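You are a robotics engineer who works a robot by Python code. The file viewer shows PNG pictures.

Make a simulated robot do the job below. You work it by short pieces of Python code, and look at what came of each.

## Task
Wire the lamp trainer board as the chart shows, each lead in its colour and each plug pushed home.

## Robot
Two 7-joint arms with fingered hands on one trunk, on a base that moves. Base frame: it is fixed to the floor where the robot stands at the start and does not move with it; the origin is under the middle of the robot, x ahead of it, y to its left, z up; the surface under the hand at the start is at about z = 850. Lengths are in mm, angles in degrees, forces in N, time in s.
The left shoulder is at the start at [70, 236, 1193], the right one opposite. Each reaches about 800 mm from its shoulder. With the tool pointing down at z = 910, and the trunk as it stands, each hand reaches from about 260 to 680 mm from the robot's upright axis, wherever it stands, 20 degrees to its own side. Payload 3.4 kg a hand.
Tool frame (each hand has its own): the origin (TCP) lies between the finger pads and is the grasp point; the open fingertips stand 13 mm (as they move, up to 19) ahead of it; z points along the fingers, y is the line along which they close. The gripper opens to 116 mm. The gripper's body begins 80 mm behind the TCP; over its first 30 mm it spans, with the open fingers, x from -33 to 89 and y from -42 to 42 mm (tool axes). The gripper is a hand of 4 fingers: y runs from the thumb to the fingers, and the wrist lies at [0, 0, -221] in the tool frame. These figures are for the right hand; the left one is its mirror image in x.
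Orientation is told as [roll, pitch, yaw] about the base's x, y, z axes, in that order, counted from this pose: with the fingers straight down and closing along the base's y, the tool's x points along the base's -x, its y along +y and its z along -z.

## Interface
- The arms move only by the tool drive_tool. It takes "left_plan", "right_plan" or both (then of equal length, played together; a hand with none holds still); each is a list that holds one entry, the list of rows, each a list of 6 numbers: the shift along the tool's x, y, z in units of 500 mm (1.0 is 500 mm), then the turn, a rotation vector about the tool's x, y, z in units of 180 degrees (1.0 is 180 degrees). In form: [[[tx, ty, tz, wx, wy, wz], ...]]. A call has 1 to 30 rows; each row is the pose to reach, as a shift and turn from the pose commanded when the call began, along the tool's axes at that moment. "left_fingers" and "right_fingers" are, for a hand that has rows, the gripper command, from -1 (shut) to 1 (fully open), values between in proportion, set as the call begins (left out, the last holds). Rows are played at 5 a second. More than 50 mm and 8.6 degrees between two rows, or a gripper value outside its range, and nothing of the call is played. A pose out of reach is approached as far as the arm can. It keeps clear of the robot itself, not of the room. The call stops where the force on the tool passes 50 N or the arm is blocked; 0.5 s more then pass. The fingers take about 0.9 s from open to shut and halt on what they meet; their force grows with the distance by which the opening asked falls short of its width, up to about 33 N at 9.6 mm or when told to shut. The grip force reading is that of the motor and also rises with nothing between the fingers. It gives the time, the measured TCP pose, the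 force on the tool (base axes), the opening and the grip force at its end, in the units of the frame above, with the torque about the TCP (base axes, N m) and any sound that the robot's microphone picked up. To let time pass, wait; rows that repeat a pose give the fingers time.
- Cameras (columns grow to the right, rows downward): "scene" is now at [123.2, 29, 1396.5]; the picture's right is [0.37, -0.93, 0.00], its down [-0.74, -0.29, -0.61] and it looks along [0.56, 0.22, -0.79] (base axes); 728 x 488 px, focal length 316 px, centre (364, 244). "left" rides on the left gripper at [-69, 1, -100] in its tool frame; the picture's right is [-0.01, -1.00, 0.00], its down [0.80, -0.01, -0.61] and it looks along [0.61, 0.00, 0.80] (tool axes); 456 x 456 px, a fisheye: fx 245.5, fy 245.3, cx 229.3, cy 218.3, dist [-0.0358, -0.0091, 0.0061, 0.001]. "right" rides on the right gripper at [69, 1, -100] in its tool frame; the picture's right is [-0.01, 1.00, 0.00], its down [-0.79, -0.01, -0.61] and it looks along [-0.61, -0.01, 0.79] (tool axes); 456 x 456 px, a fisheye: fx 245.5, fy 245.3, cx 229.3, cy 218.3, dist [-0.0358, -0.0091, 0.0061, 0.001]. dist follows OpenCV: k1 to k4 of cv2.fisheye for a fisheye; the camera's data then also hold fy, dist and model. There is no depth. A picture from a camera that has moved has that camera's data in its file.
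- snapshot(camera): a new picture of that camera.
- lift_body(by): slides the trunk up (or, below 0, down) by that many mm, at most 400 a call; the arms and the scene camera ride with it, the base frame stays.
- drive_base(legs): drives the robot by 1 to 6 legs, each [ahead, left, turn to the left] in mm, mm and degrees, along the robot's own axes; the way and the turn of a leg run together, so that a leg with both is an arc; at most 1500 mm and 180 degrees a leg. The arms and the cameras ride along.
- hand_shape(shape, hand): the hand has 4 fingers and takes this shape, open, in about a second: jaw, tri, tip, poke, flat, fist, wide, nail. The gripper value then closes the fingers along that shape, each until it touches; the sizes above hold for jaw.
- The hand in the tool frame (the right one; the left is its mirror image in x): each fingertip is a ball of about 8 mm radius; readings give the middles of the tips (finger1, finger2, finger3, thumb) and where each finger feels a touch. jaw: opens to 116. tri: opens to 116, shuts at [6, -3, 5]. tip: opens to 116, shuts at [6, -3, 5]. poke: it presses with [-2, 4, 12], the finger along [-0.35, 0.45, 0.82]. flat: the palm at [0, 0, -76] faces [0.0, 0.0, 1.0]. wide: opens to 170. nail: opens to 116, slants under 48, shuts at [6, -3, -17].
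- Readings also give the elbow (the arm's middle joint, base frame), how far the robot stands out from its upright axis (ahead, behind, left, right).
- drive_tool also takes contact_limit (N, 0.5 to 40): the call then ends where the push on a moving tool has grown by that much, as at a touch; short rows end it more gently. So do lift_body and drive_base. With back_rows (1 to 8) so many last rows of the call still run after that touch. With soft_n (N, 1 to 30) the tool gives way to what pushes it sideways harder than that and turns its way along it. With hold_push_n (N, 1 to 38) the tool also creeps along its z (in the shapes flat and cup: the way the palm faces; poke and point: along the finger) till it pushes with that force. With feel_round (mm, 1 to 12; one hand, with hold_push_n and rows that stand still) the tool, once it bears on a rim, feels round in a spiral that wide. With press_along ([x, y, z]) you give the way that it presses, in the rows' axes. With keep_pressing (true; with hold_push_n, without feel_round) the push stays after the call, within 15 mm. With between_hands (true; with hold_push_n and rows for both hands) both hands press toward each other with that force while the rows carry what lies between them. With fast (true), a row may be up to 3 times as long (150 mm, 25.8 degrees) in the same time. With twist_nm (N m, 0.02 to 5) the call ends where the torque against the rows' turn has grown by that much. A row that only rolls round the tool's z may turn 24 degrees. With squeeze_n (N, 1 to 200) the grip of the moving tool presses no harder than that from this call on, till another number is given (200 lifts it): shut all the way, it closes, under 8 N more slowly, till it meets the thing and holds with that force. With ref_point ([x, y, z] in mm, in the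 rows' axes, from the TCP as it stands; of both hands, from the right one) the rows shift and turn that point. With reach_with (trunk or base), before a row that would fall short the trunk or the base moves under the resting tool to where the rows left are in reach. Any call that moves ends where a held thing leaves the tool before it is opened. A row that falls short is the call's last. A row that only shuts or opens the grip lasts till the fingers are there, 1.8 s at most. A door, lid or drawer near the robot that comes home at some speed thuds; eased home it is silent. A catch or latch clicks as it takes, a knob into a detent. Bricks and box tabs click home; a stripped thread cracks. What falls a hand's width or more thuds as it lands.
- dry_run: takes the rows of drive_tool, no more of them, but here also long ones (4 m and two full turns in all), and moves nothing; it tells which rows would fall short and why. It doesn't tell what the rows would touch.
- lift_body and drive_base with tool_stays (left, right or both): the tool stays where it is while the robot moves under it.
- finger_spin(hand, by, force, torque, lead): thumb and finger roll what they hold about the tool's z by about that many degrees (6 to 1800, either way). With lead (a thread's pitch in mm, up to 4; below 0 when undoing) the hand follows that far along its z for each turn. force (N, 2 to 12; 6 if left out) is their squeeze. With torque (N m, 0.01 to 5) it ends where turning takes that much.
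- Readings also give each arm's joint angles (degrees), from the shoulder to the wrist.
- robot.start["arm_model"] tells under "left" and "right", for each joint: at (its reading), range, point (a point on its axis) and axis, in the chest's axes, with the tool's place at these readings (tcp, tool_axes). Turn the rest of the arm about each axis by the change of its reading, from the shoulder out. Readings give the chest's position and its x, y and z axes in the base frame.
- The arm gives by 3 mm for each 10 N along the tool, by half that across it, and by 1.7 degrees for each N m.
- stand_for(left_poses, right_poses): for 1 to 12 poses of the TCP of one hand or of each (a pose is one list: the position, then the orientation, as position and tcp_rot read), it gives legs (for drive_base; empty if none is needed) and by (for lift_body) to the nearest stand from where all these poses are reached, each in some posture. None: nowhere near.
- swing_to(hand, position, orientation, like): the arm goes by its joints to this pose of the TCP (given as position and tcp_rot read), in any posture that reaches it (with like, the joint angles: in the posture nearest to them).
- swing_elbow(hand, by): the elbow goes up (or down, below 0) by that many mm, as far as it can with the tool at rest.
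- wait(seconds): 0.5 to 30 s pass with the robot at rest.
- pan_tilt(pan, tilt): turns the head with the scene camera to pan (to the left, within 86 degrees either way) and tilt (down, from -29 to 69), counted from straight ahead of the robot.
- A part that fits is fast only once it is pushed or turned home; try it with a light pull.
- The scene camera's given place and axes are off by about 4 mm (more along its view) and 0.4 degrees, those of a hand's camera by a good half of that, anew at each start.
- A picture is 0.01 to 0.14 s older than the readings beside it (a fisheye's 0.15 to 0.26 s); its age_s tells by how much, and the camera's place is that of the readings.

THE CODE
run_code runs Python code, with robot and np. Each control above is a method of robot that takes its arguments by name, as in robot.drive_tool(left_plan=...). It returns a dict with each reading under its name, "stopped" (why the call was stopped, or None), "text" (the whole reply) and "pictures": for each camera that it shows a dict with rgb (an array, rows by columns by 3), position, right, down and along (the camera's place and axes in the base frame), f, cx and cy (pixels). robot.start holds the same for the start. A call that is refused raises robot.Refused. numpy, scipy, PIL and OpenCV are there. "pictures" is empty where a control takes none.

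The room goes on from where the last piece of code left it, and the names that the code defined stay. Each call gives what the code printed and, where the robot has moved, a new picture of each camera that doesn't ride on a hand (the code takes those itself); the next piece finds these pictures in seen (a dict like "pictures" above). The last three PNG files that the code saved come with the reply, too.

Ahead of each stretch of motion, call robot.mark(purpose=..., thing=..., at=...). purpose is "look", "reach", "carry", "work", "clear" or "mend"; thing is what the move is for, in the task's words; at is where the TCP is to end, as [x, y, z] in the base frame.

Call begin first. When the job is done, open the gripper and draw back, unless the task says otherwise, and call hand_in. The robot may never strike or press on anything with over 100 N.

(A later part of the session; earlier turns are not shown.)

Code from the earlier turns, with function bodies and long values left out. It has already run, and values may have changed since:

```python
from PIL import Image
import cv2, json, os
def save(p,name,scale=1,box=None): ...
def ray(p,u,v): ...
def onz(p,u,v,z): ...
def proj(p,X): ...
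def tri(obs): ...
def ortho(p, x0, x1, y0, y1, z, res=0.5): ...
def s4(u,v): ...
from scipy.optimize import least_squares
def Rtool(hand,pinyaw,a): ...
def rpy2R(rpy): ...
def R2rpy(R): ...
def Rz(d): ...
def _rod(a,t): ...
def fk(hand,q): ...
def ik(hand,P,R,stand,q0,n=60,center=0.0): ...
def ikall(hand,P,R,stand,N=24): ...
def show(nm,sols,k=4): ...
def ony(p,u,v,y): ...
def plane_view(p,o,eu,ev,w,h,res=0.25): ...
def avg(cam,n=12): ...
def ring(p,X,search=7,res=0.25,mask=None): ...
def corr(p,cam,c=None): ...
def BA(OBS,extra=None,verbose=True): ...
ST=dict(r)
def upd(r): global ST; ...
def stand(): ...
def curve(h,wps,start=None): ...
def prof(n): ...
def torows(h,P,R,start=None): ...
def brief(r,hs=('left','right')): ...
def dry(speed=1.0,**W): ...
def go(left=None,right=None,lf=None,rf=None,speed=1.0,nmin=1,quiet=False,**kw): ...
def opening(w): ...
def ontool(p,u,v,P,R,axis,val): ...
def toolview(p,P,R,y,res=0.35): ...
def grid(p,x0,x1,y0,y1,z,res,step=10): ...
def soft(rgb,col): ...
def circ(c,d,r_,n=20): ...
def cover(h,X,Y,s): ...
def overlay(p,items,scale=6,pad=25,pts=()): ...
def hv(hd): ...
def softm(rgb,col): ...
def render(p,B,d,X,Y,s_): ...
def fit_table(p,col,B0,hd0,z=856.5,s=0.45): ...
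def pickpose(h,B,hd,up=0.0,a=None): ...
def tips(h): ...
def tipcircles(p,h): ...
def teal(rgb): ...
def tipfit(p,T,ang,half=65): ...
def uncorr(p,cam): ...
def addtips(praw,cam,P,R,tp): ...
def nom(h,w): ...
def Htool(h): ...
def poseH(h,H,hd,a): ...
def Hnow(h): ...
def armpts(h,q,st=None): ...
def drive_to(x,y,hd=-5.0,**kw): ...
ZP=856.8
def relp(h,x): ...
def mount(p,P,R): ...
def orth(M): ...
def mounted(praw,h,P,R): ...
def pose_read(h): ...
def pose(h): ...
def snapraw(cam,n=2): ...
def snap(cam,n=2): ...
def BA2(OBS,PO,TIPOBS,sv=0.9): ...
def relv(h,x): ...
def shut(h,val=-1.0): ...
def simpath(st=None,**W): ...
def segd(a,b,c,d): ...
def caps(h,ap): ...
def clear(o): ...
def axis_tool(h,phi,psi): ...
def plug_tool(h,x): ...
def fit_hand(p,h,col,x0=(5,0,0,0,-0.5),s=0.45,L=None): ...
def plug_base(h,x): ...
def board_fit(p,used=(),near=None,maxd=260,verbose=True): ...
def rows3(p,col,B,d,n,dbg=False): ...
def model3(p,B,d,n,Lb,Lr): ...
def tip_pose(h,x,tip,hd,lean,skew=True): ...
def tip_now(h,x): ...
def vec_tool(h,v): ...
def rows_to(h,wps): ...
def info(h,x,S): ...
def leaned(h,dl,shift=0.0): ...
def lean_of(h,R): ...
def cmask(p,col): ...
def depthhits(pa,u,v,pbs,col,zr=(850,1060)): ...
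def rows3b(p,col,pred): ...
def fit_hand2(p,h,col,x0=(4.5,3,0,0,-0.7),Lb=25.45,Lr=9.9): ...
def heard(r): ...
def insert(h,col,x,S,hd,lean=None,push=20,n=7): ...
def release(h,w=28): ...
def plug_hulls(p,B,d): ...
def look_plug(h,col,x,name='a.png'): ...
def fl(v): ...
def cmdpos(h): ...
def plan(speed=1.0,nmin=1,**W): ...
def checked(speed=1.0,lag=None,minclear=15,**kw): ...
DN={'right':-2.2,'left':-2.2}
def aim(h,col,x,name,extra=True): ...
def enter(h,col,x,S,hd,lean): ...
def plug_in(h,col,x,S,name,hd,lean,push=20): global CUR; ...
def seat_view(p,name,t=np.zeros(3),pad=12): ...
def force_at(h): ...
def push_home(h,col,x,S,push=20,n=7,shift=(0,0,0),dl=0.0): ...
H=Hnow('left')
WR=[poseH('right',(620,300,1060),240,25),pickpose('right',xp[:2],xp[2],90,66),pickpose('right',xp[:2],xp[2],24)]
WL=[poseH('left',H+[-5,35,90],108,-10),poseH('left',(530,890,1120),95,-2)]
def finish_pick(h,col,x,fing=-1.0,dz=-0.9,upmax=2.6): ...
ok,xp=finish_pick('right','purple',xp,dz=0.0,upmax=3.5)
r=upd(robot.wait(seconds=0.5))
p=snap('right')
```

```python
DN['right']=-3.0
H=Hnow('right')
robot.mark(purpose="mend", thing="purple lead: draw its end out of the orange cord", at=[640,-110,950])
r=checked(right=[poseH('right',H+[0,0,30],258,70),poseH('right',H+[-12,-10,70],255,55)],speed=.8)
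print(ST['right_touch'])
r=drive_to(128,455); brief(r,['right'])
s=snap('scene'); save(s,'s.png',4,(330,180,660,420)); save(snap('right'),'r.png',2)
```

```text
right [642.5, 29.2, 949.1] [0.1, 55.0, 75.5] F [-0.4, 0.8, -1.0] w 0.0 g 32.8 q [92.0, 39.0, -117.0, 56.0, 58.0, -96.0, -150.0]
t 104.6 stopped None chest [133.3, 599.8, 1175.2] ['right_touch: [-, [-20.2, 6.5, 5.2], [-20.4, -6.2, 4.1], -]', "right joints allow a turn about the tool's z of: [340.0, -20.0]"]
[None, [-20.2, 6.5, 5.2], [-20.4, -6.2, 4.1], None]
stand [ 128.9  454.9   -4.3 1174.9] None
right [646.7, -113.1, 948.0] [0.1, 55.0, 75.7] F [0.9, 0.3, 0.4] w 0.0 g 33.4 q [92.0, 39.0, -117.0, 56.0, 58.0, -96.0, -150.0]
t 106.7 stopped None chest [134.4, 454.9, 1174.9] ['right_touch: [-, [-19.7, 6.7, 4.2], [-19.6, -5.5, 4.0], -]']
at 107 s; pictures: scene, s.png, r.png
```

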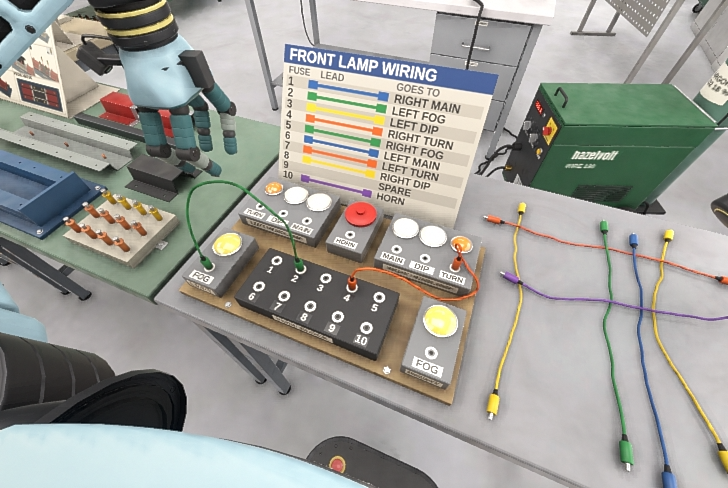

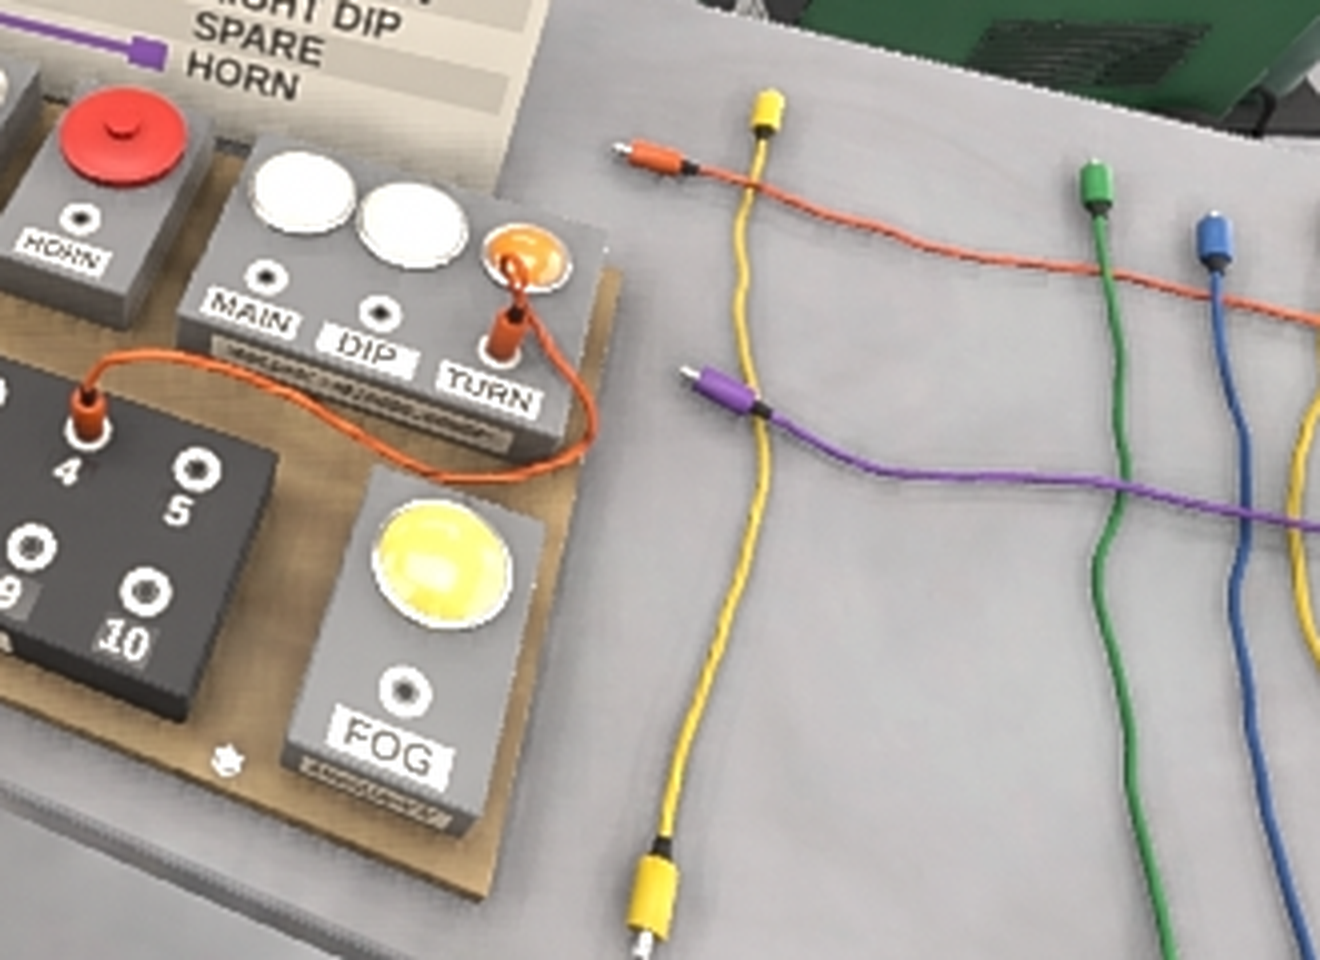

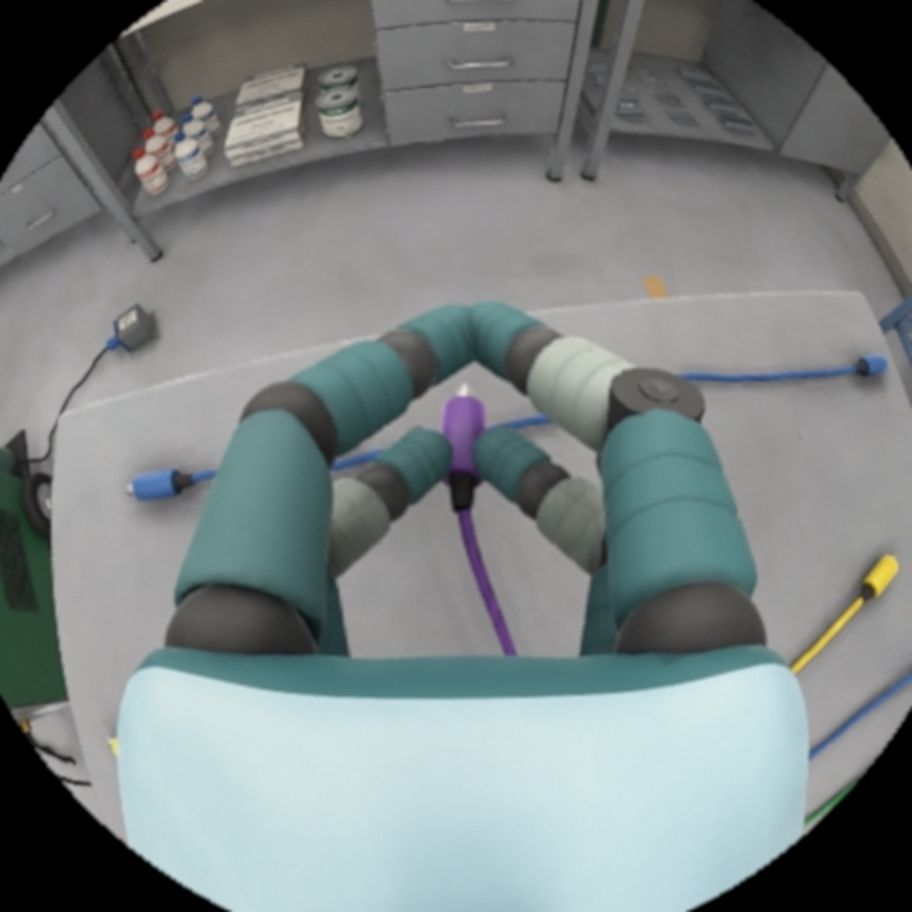

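```python
robot.mark(purpose="carry", thing="purple lead: draw it into line", at=[230,110,1070])
r=checked(right=[poseH('right',(510,10,1010),235,20),poseH('right',(484,280,1075),205,-8)],left=[poseH('left',(640,640,1140),55,30)])
r=drive_to(-122,282); brief(r,['right'])
s=snap('scene'); Image.fromarray(grid(s,330,700,50,420,ZP,.4,20)).save('a.png')
```

```text
left [648.2, 651.4, 1154.7] [-0.3, -30.1, 55.5] F [0.3, -0.1, -0.5] w 28.9 g 0.1 q [130.0, 37.0, -109.0, 99.0, 94.0, -105.0, -158.0]
right [464.9, 272.4, 1077.4] [0.1, -8.0, 24.9] F [0.7, 0.2, -0.2] w 0.0 g 33.3 q [115.0, 59.0, -89.0, 133.0, 109.0, -92.0, -44.0]
t 110.9 stopped None chest [133.6, 454.7, 1174.6] ["left joints allow a turn about the tool's z of: [10.0, -330.0]", "right joints allow a turn about the tool's z of: [220.0, -130.0]"]
stand [-112.3  279.5   -4.3 1174.4] None
right [223.7, 97.1, 1077.9] [0.1, -8.1, 24.9] F [-0.5, 0.6, 0.7] w 0.0 g 32.8 q [115.0, 59.0, -89.0, 133.0, 109.0, -92.0, -44.0]
t 113.3 stopped None chest [-106.8, 279.5, 1174.4] []
at 113 s; pictures: scene, a.png
```

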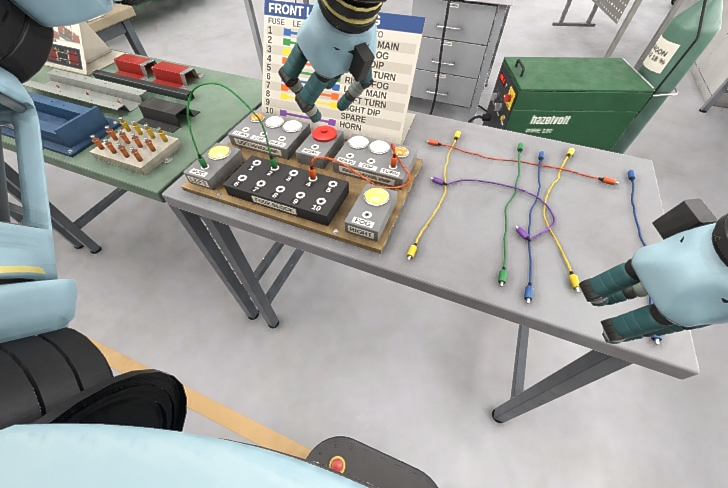

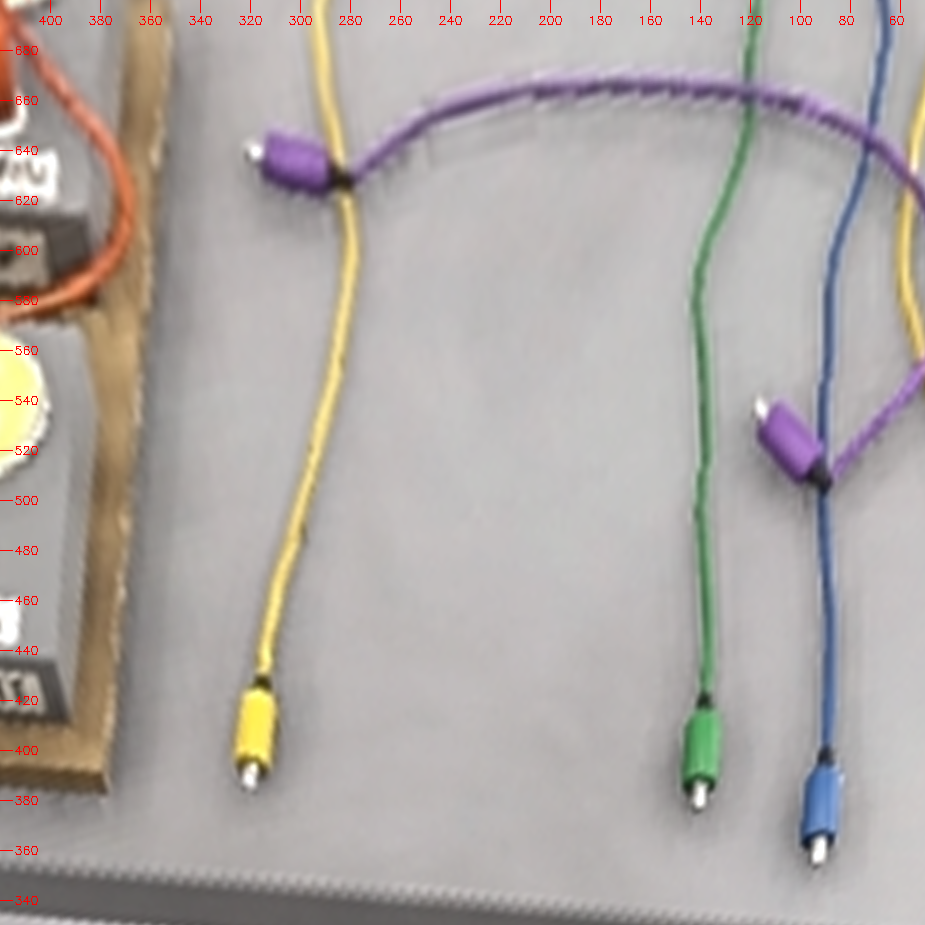

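```python
pR=snap('right',3); pL=snap('left',3); save(pR,'r.png',2); save(pL,'l.png',2); s=snap('scene',4); save(s,'s.png',6,(400,120,640,310))
print(ST['right_fingertips'])
```

```text
[[19.2, 6.1, 6.2], [-18.0, 5.6, 2.6], [-18.8, -4.3, 0.2], [17.8, -3.4, 3.9]]
at 113 s; pictures: r.png, l.png, s.png
```

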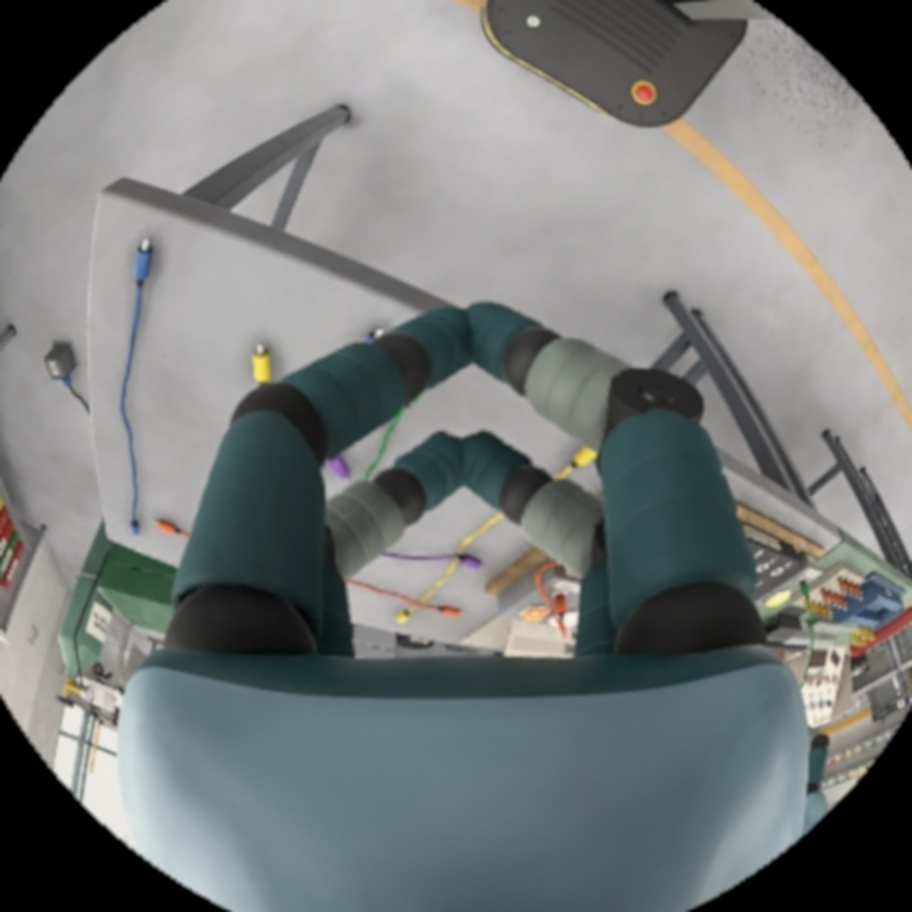

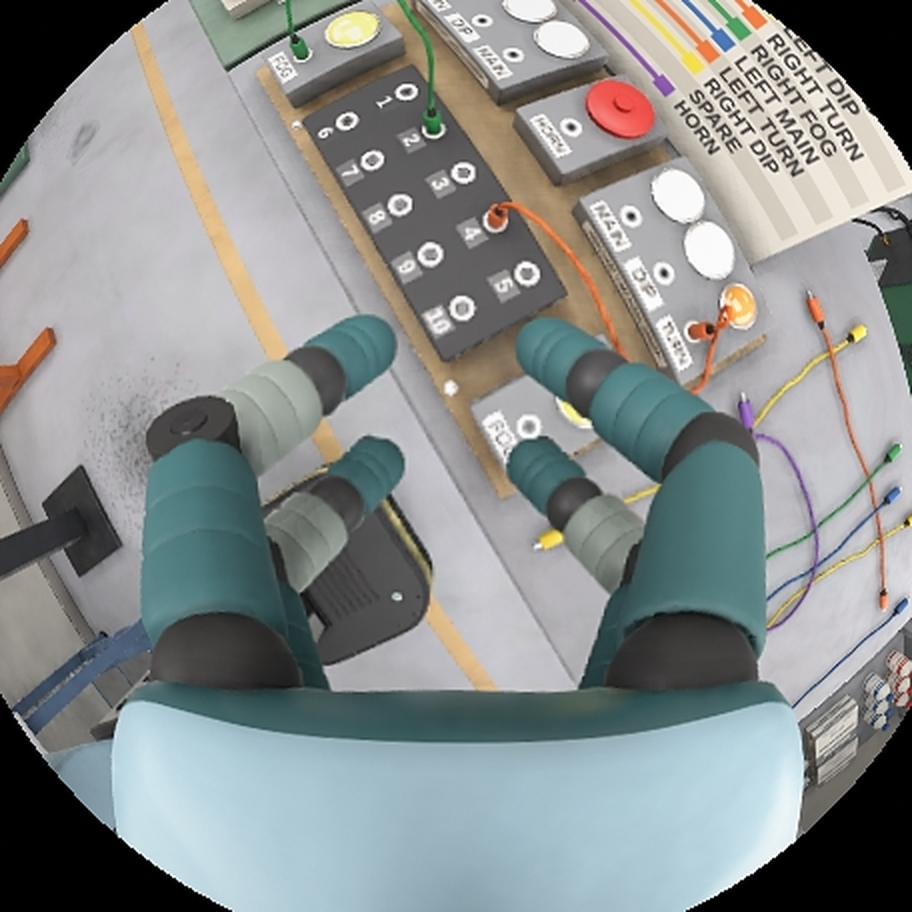

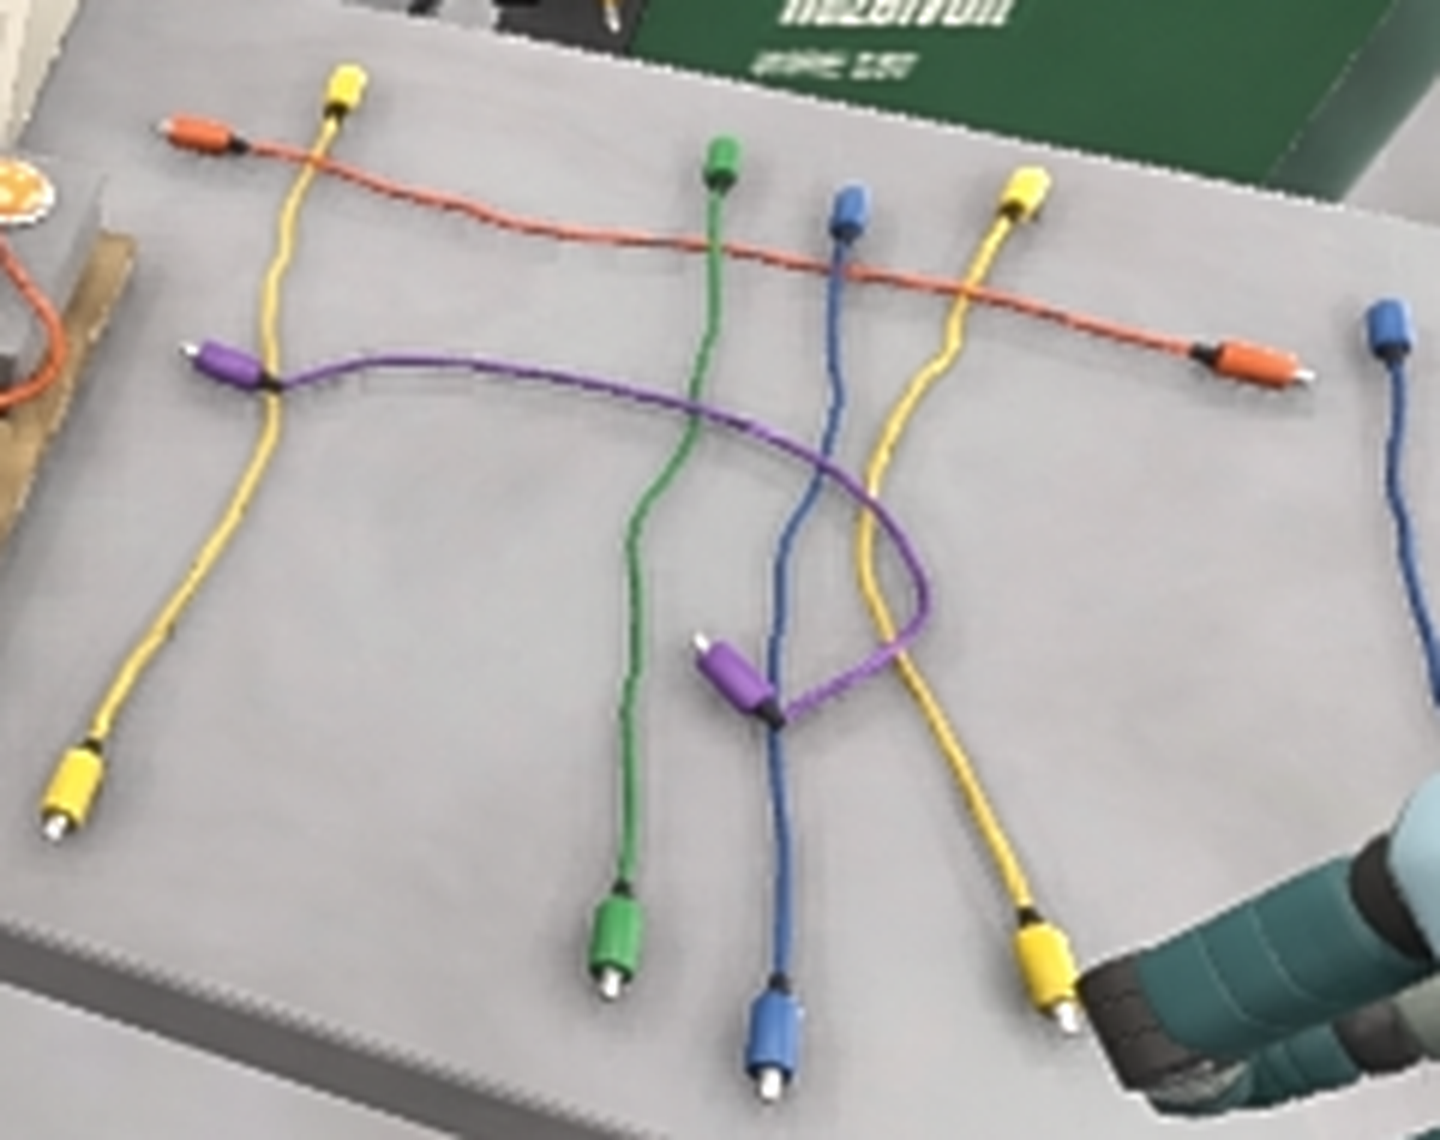

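```python
xb,e=fit_table(s,'purple',(513,94),47,z=ZP+.5); print(xb,e)
xa,e=fit_table(s,'purple',(630,287),78,z=ZP+.5); print(xa,e)
P,R=pickpose('right',xb[:2],xb[2]); show('B',ikall('right',P,R,stand(),30),5)
WR=[poseH('right',(380,60,1040),130,25),pickpose('right',xb[:2],xb[2]+10,90,62),pickpose('right',xb[:2],xb[2],24)]
o=simpath(right=WR); clear(o)
for a in o['right'][::2]: print(np.round(a[0]),round(a[1],1),np.round(a[3][2][5]),np.round(a[3][2][3]))
dry(right=WR+[pickpose('right',xb[:2],xb[2],0)])
```

```text
[516.3  92.7  58.9] 0.15871924603088
[631.8 288.8  79.9] 0.07735496052801852
B 4
    [ 36.  22. -22.  56. 102. -60.   7.] m 45 elbow [108. -68. 983.]
    [  75.   37. -113.   56.   19.   43.  150.] m 22 elbow [ 154. -123. 1104.]
    [  83.   33. -130.   56. -142.  -46.  -39.] m 17 elbow [ 168. -112. 1126.]
    [  46.  -15.   53.   56. -151.   91.  172.] m 0 elbow [ 153.   70. 1001.]
right max err 0.0 min margin 14 end q [ 45.  35. -48.  61. 128. -48.   5.] elbow [ 112. -116. 1022.]
clearance [245. 241. 241. 243. 248. 256. 267. 279. 279. 279. 283. 291. 299. 308. 318. 324. 330. 336. 343. 355. 373. 384.]
[115.  58. -90. 130. 110. -93. -42.] 0.0 [ 209.   81. 1297.] [  79. -190. 1245.]
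[113.  55. -92. 120. 112. -94. -34.] 0.0 [ 259.   69. 1296.] [  93. -182. 1244.]
[111.  51. -94. 109. 115. -96. -27.] 0.0 [ 309.   53. 1290.] [ 108. -171. 1242.]
[108.  47. -95.  97. 118. -97. -20.] 0.0 [ 356.   36. 1280.] [ 125. -158. 1237.]
[105.  43. -95.  84. 121. -98. -12.] 0.0 [ 399.   16. 1266.] [ 142. -143. 1229.]
[101.  39. -94.  72. 124. -98.  -5.] 0.0 [ 435.   -9. 1248.] [ 157. -130. 1216.]
[ 94.  38. -88.  63. 126. -93.  -1.] 0.0 [ 457.  -44. 1221.] [ 164. -124. 1193.]
[ 87.  35. -82.  54. 127. -86.   3.] 0.0 [ 473.  -66. 1184.] [ 173. -112. 1166.]
[ 79.  33. -74.  50. 127. -77.   8.] 0.0 [ 476.  -78. 1138.] [ 173. -107. 1135.]
[ 68.  36. -65.  56. 126. -63.  15.] 0.0 [ 457.  -81. 1083.] [ 155. -119. 1097.]
[ 51.  37. -54.  62. 128. -50.   9.] 0.0 [420. -84. 995.] [ 121. -123. 1041.]
22 every row is in reach
right fingertips at the last pose, as now bent (base frame): [[532.0, 105.0, 895.0], [523.0, 93.0, 860.0], [515.0, 97.0, 860.0], [523.0, 108.0, 894.0]]
at 113 s; pictures: scene
```

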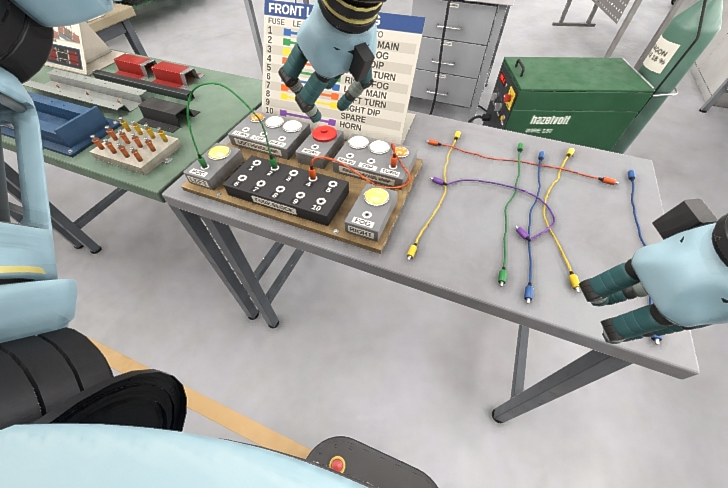

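```python
xb=np.array([514.5,93.5,47.])
WR=[poseH('right',(390,60,1020),130,28),pickpose('right',xb[:2],xb[2]+12,85,62),pickpose('right',xb[:2],xb[2],22)]
robot.mark(purpose="mend", thing="purple lead: pick the slipped plug up again", at=fl(pickpose('right',xb[:2],xb[2])[0]))
r=checked(right=WR,rf=opening(30))
xb,e=look_plug('right','purple',xb); save(snap('right'),'r.png',2)
```

```text
right [520.6, 98.4, 897.8] [-0.1, 73.0, -132.9] F [-0.7, 0.3, 1.4] w 30.7 g 0.0 q [49.0, 46.0, -66.0, 76.0, 143.0, -23.0, 6.0]
t 118.5 stopped None chest [-106.3, 281.6, 1175.2] ["right joints allow a turn about the tool's z of: [180.0, -190.0]"]
right [512.2  93.9  41.3] 0.19 back 8.5 side -1.9 up 21.7 dyaw 5.9
at 118 s; pictures: scene, a.png, r.png
```

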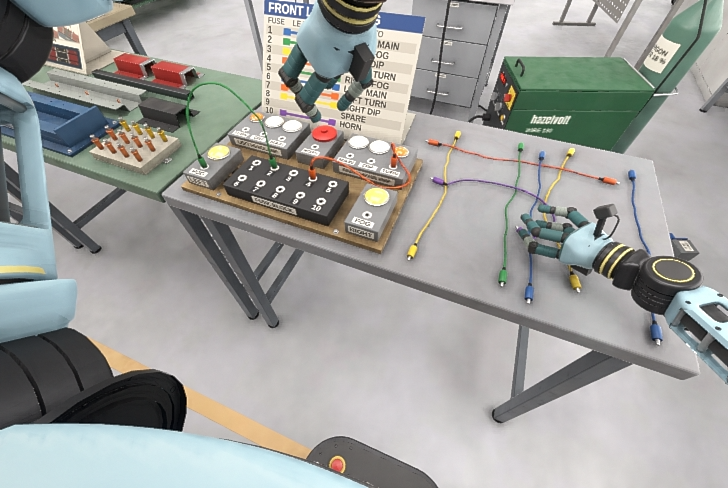

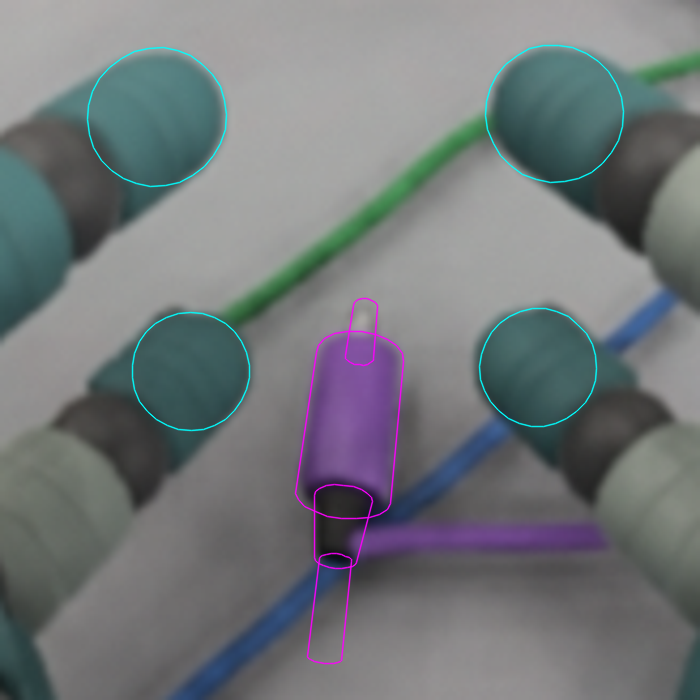

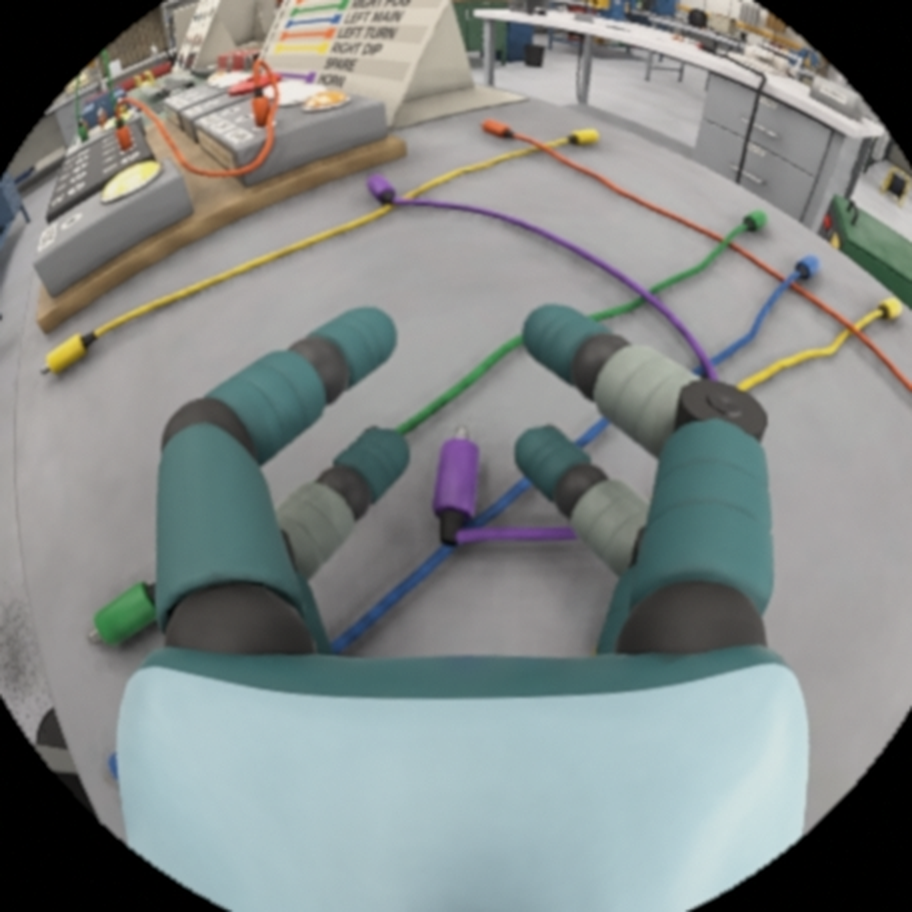

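```python
def fit_table(p,col,B0,hd0,z=856.8,s=0.45):
    def mk(x): return np.array([x[0],x[1],z]),hv(x[2])
    x=np.array([B0[0],B0[1],hd0],float)
    for s_,pad in((1.3,10),(s,6),(s,6)):
        B,d=mk(x); h=plug_hulls(p,B,d)['body']; u0,v0=np.maximum(np.floor(h.min(0)).astype(int)-pad,0); u1,v1=np.ceil(h.max(0)).astype(int)+pad
        crop=p['rgb'][v0:v1,u0:u1]; M=softm(crop,col); Y,X=np.mgrid[v0:v0+M.shape[0],u0:u0+M.shape[1]]
        w=np.ones(M.shape)
        if s_<1:
            big=cv2.convexHull(proj(p,np.vstack([circ(B+2*d,d,10.5),circ(B+28*d,d,10.5)])).astype(np.float32))[:,0]; w=cover(big,X,Y,.3)
            hsv=soft(crop,col)[1]; w=w*(1-cv2.dilate(((hsv[...,0]>168)&(hsv[...,0]<196)&(hsv[...,1]>0.3)).astype(np.uint8),np.ones((3,3),np.uint8)))
        G=(lambda a:cv2.GaussianBlur(a.astype(np.float32),(0,0),2.5)) if s_>1 else (lambda a:a)
        M=G(M)
        f=lambda x:((G(render(p,*mk(x),X,Y,s))-M)*w).ravel().astype(float)
        o=least_squares(f,x,x_scale=[1,1,4],jac=lambda x:np.stack([(f(x+e)-f(x-e))/(2*e.sum()) for e in np.diag([.1,.1,.4])],1)); x=o.x
    return x,float(np.sqrt(np.sum(o.fun**2)/w.sum()))
xb,e=look_plug('right','purple',xb)
def descend(h,col,x,dz=-2.5,lim=4):
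    z0=relv(h,x)[2]-1.3; zs=[z for z in (14,) if z<z0-3]+[8,3,dz]
    r=upd(robot.drive_tool(**{h+'_plan':rows_to(h,[pickpose(h,x[:2],x[2],z) for z in zs])},contact_limit=lim))
    print('stopped' if r['stopped'] else 'free','F',ST[h+'_wrist_force'],'T',ST[h+'_ft_torque'],r.get(h+'_touch'))
    return look_plug(h,col,x)
xb,e=descend('right','purple',xb,lim=6)
```

```text
right [512.2  93.8  41.4] 0.13 back 8.6 side -1.9 up 21.7 dyaw 5.9
free F [-0.7, -0.4, 4.6] T [-0.12, -0.06, 0.01] None
right [513.5  96.1  42.3] 0.16 back 2.2 side -0.4 up 1.3 dyaw -1.1
at 120 s; pictures: scene, a.png
```

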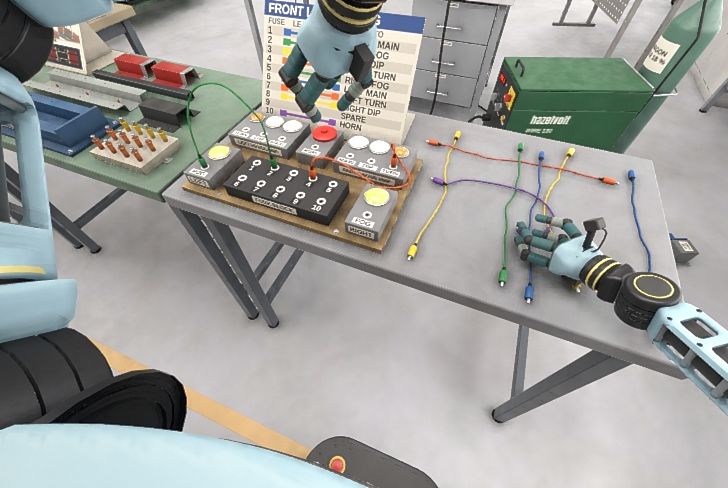

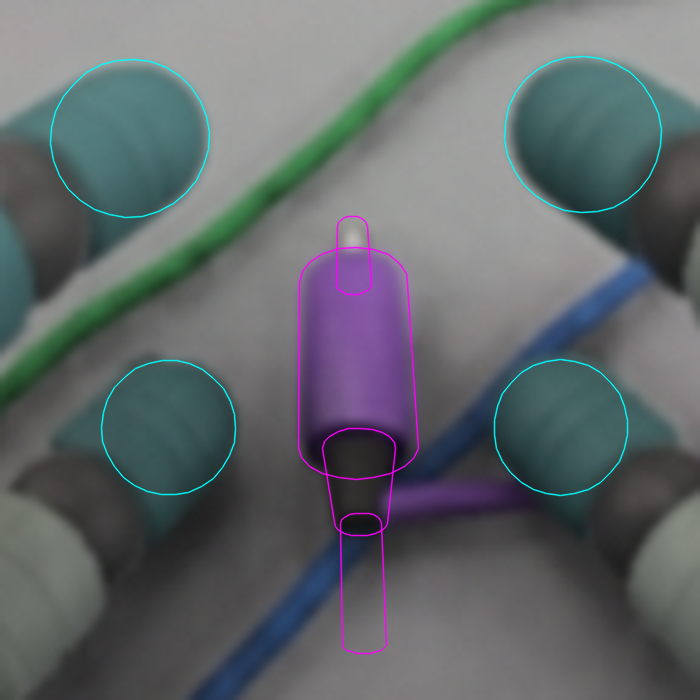

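```python
P,R=pose('right')
r=go(right=[(P+3.2*hv(xb[2]),R)],quiet=True); xb,e=look_plug('right','purple',xb,'b.png'); print(ST['right_wrist_force'])
def grip(h,col,x):
    r=upd(robot.drive_tool(**{h+'_plan':[[[0]*6]*2],h+'_fingers':-1.0}))
    if ST[h+'_grasp_force']<30: r=upd(robot.wait(seconds=0.5))
    t=r.get(h+'_touch'); print('grip',ST[h+'_grasp_force'],'F',ST[h+'_wrist_force'],'touch',t,ST[h+'_fingertips'])
    p=snap(h); Image.fromarray(overlay(p,[(np.r_[x[:2],ZP],hv(x[2]))],pad=10,pts=tipcircles(p,h))).save('a.png'); return t
if relv('right',xb)[0]>3.6: grip('right','purple',xb)
```

```text
right [515.5  97.5  42.2] 0.14 back 2.0 side -0.7 up 1.6 dyaw -1.1
[-1.9, -1.8, 5.3]
at 121 s; pictures: scene, b.png
```

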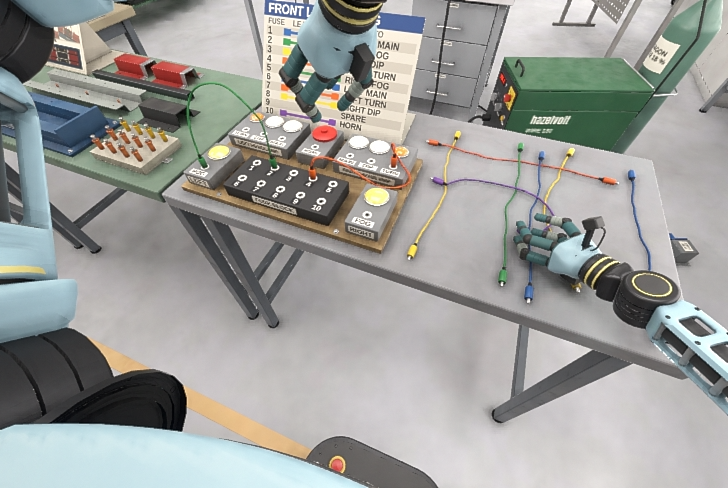

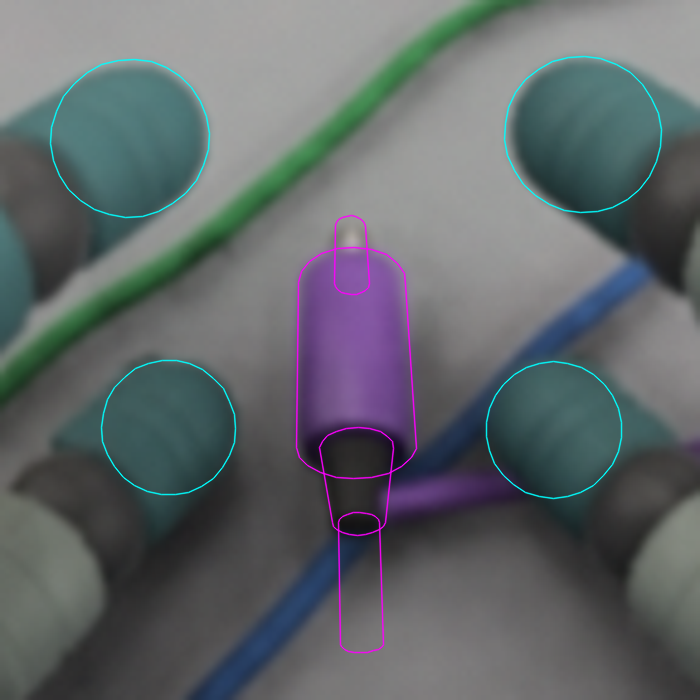

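```python
P,R=pose('right'); d=hv(xb[2]); c=cmdpos('right')-P; print('cmd-meas',c)
W=[(P-c+[0,0,4],R),(P-c+[0,0,4]+5*d,R),(P-c+[0,0,0]+5*d,R),(P-c+[0,0,-3.0]+5*d,R)]
r=upd(robot.drive_tool(right_plan=rows_to('right',W))); xb,e=look_plug('right','purple',xb,'b.png'); print(ST['right_wrist_force'])
if 3.3<relv('right',xb)[0]<7.5: grip('right','purple',xb)
```

```text
cmd-meas [ 0.4  1.6 -0.6]
right [515.6  96.2  42.7] 0.14 back 8.4 side 0.6 up 1.1 dyaw -1.5
[1.3, -0.8, 3.0]
at 122 s; pictures: scene, b.png
```

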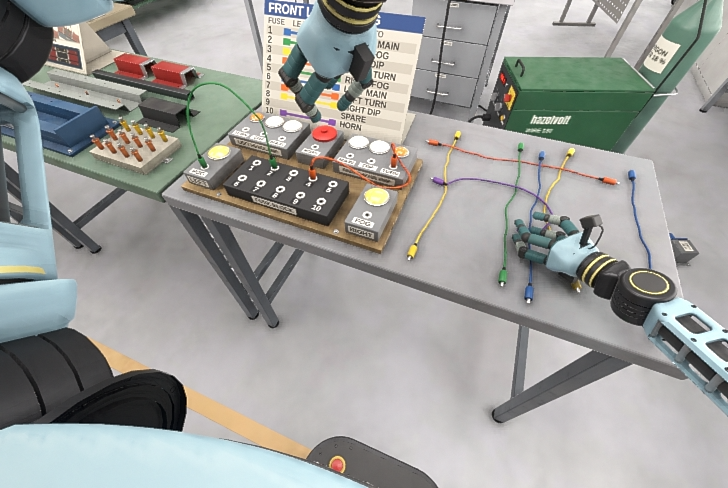

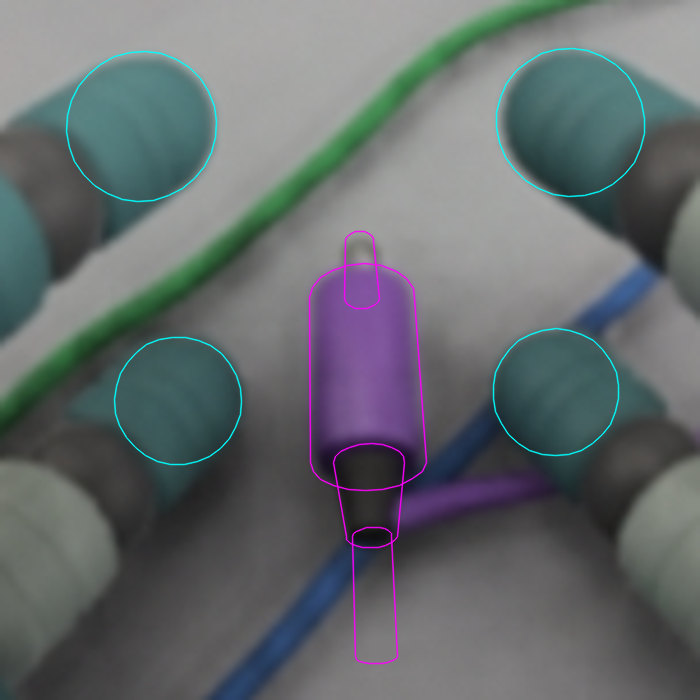

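```python
t=grip('right','purple',xb)
```

```text
grip 32.9 F [0.7, 0.3, 4.1] touch [None, [-19.1, 11.4, 4.4], [-17.6, -4.2, 2.3], None] [[19.7, 5.4, 5.8], [-19.3, 14.9, 4.3], [-18.6, -8.9, 3.9], [19.3, -3.1, 3.5]]
at 124 s; pictures: scene, a.png
```

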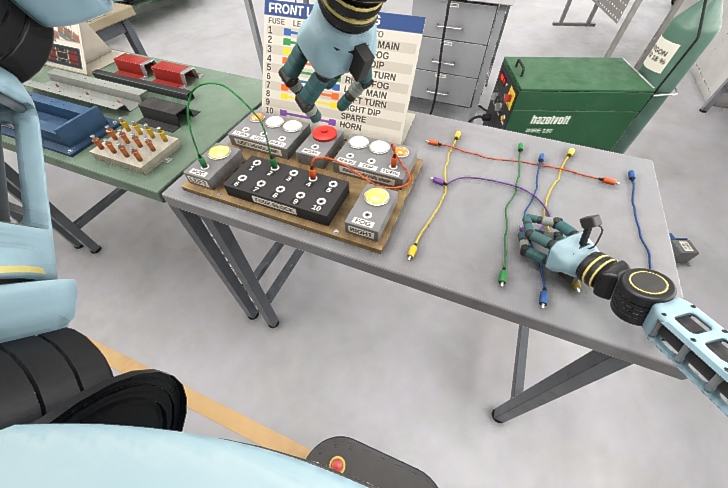

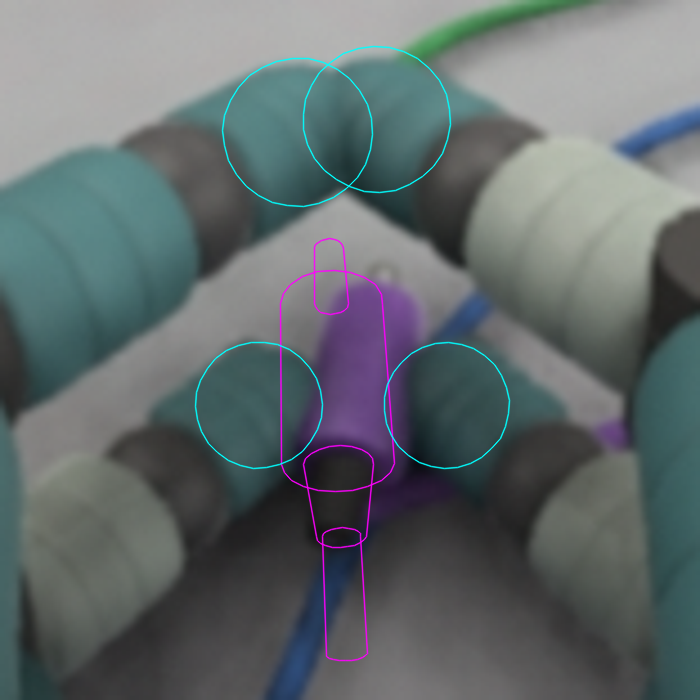

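```python
P,R=pose('right')
r=go(right=[(P+[0,0,32],R)],nmin=3); print(ST['right_fingertips'])
p=snap('right',3); save(p,'r.png',4,(120,110,350,340)); s=snap('scene',3); save(s,'s.png',6,(400,120,640,330))
```

```text
right [523.8, 102.4, 906.8] [-0.2, 72.9, -139.0] F [0.2, -0.2, -0.5] w 0.0 g 32.9 q [52.0, 48.0, -72.0, 83.0, 139.0, -12.0, 14.0]
t 125.3 stopped None chest [-107.5, 281.1, 1174.0] ['right_touch: [-, [-18.8, 10.8, 5.4], [-17.7, -3.9, 1.3], -]', "right joints allow a turn about the tool's z of: [170.0, -210.0]"]
[[19.7, 5.4, 5.8], [-19.3, 14.9, 4.3], [-18.6, -8.9, 3.9], [17.6, -3.0, 4.1]]
at 125 s; pictures: scene, r.png, s.png
```

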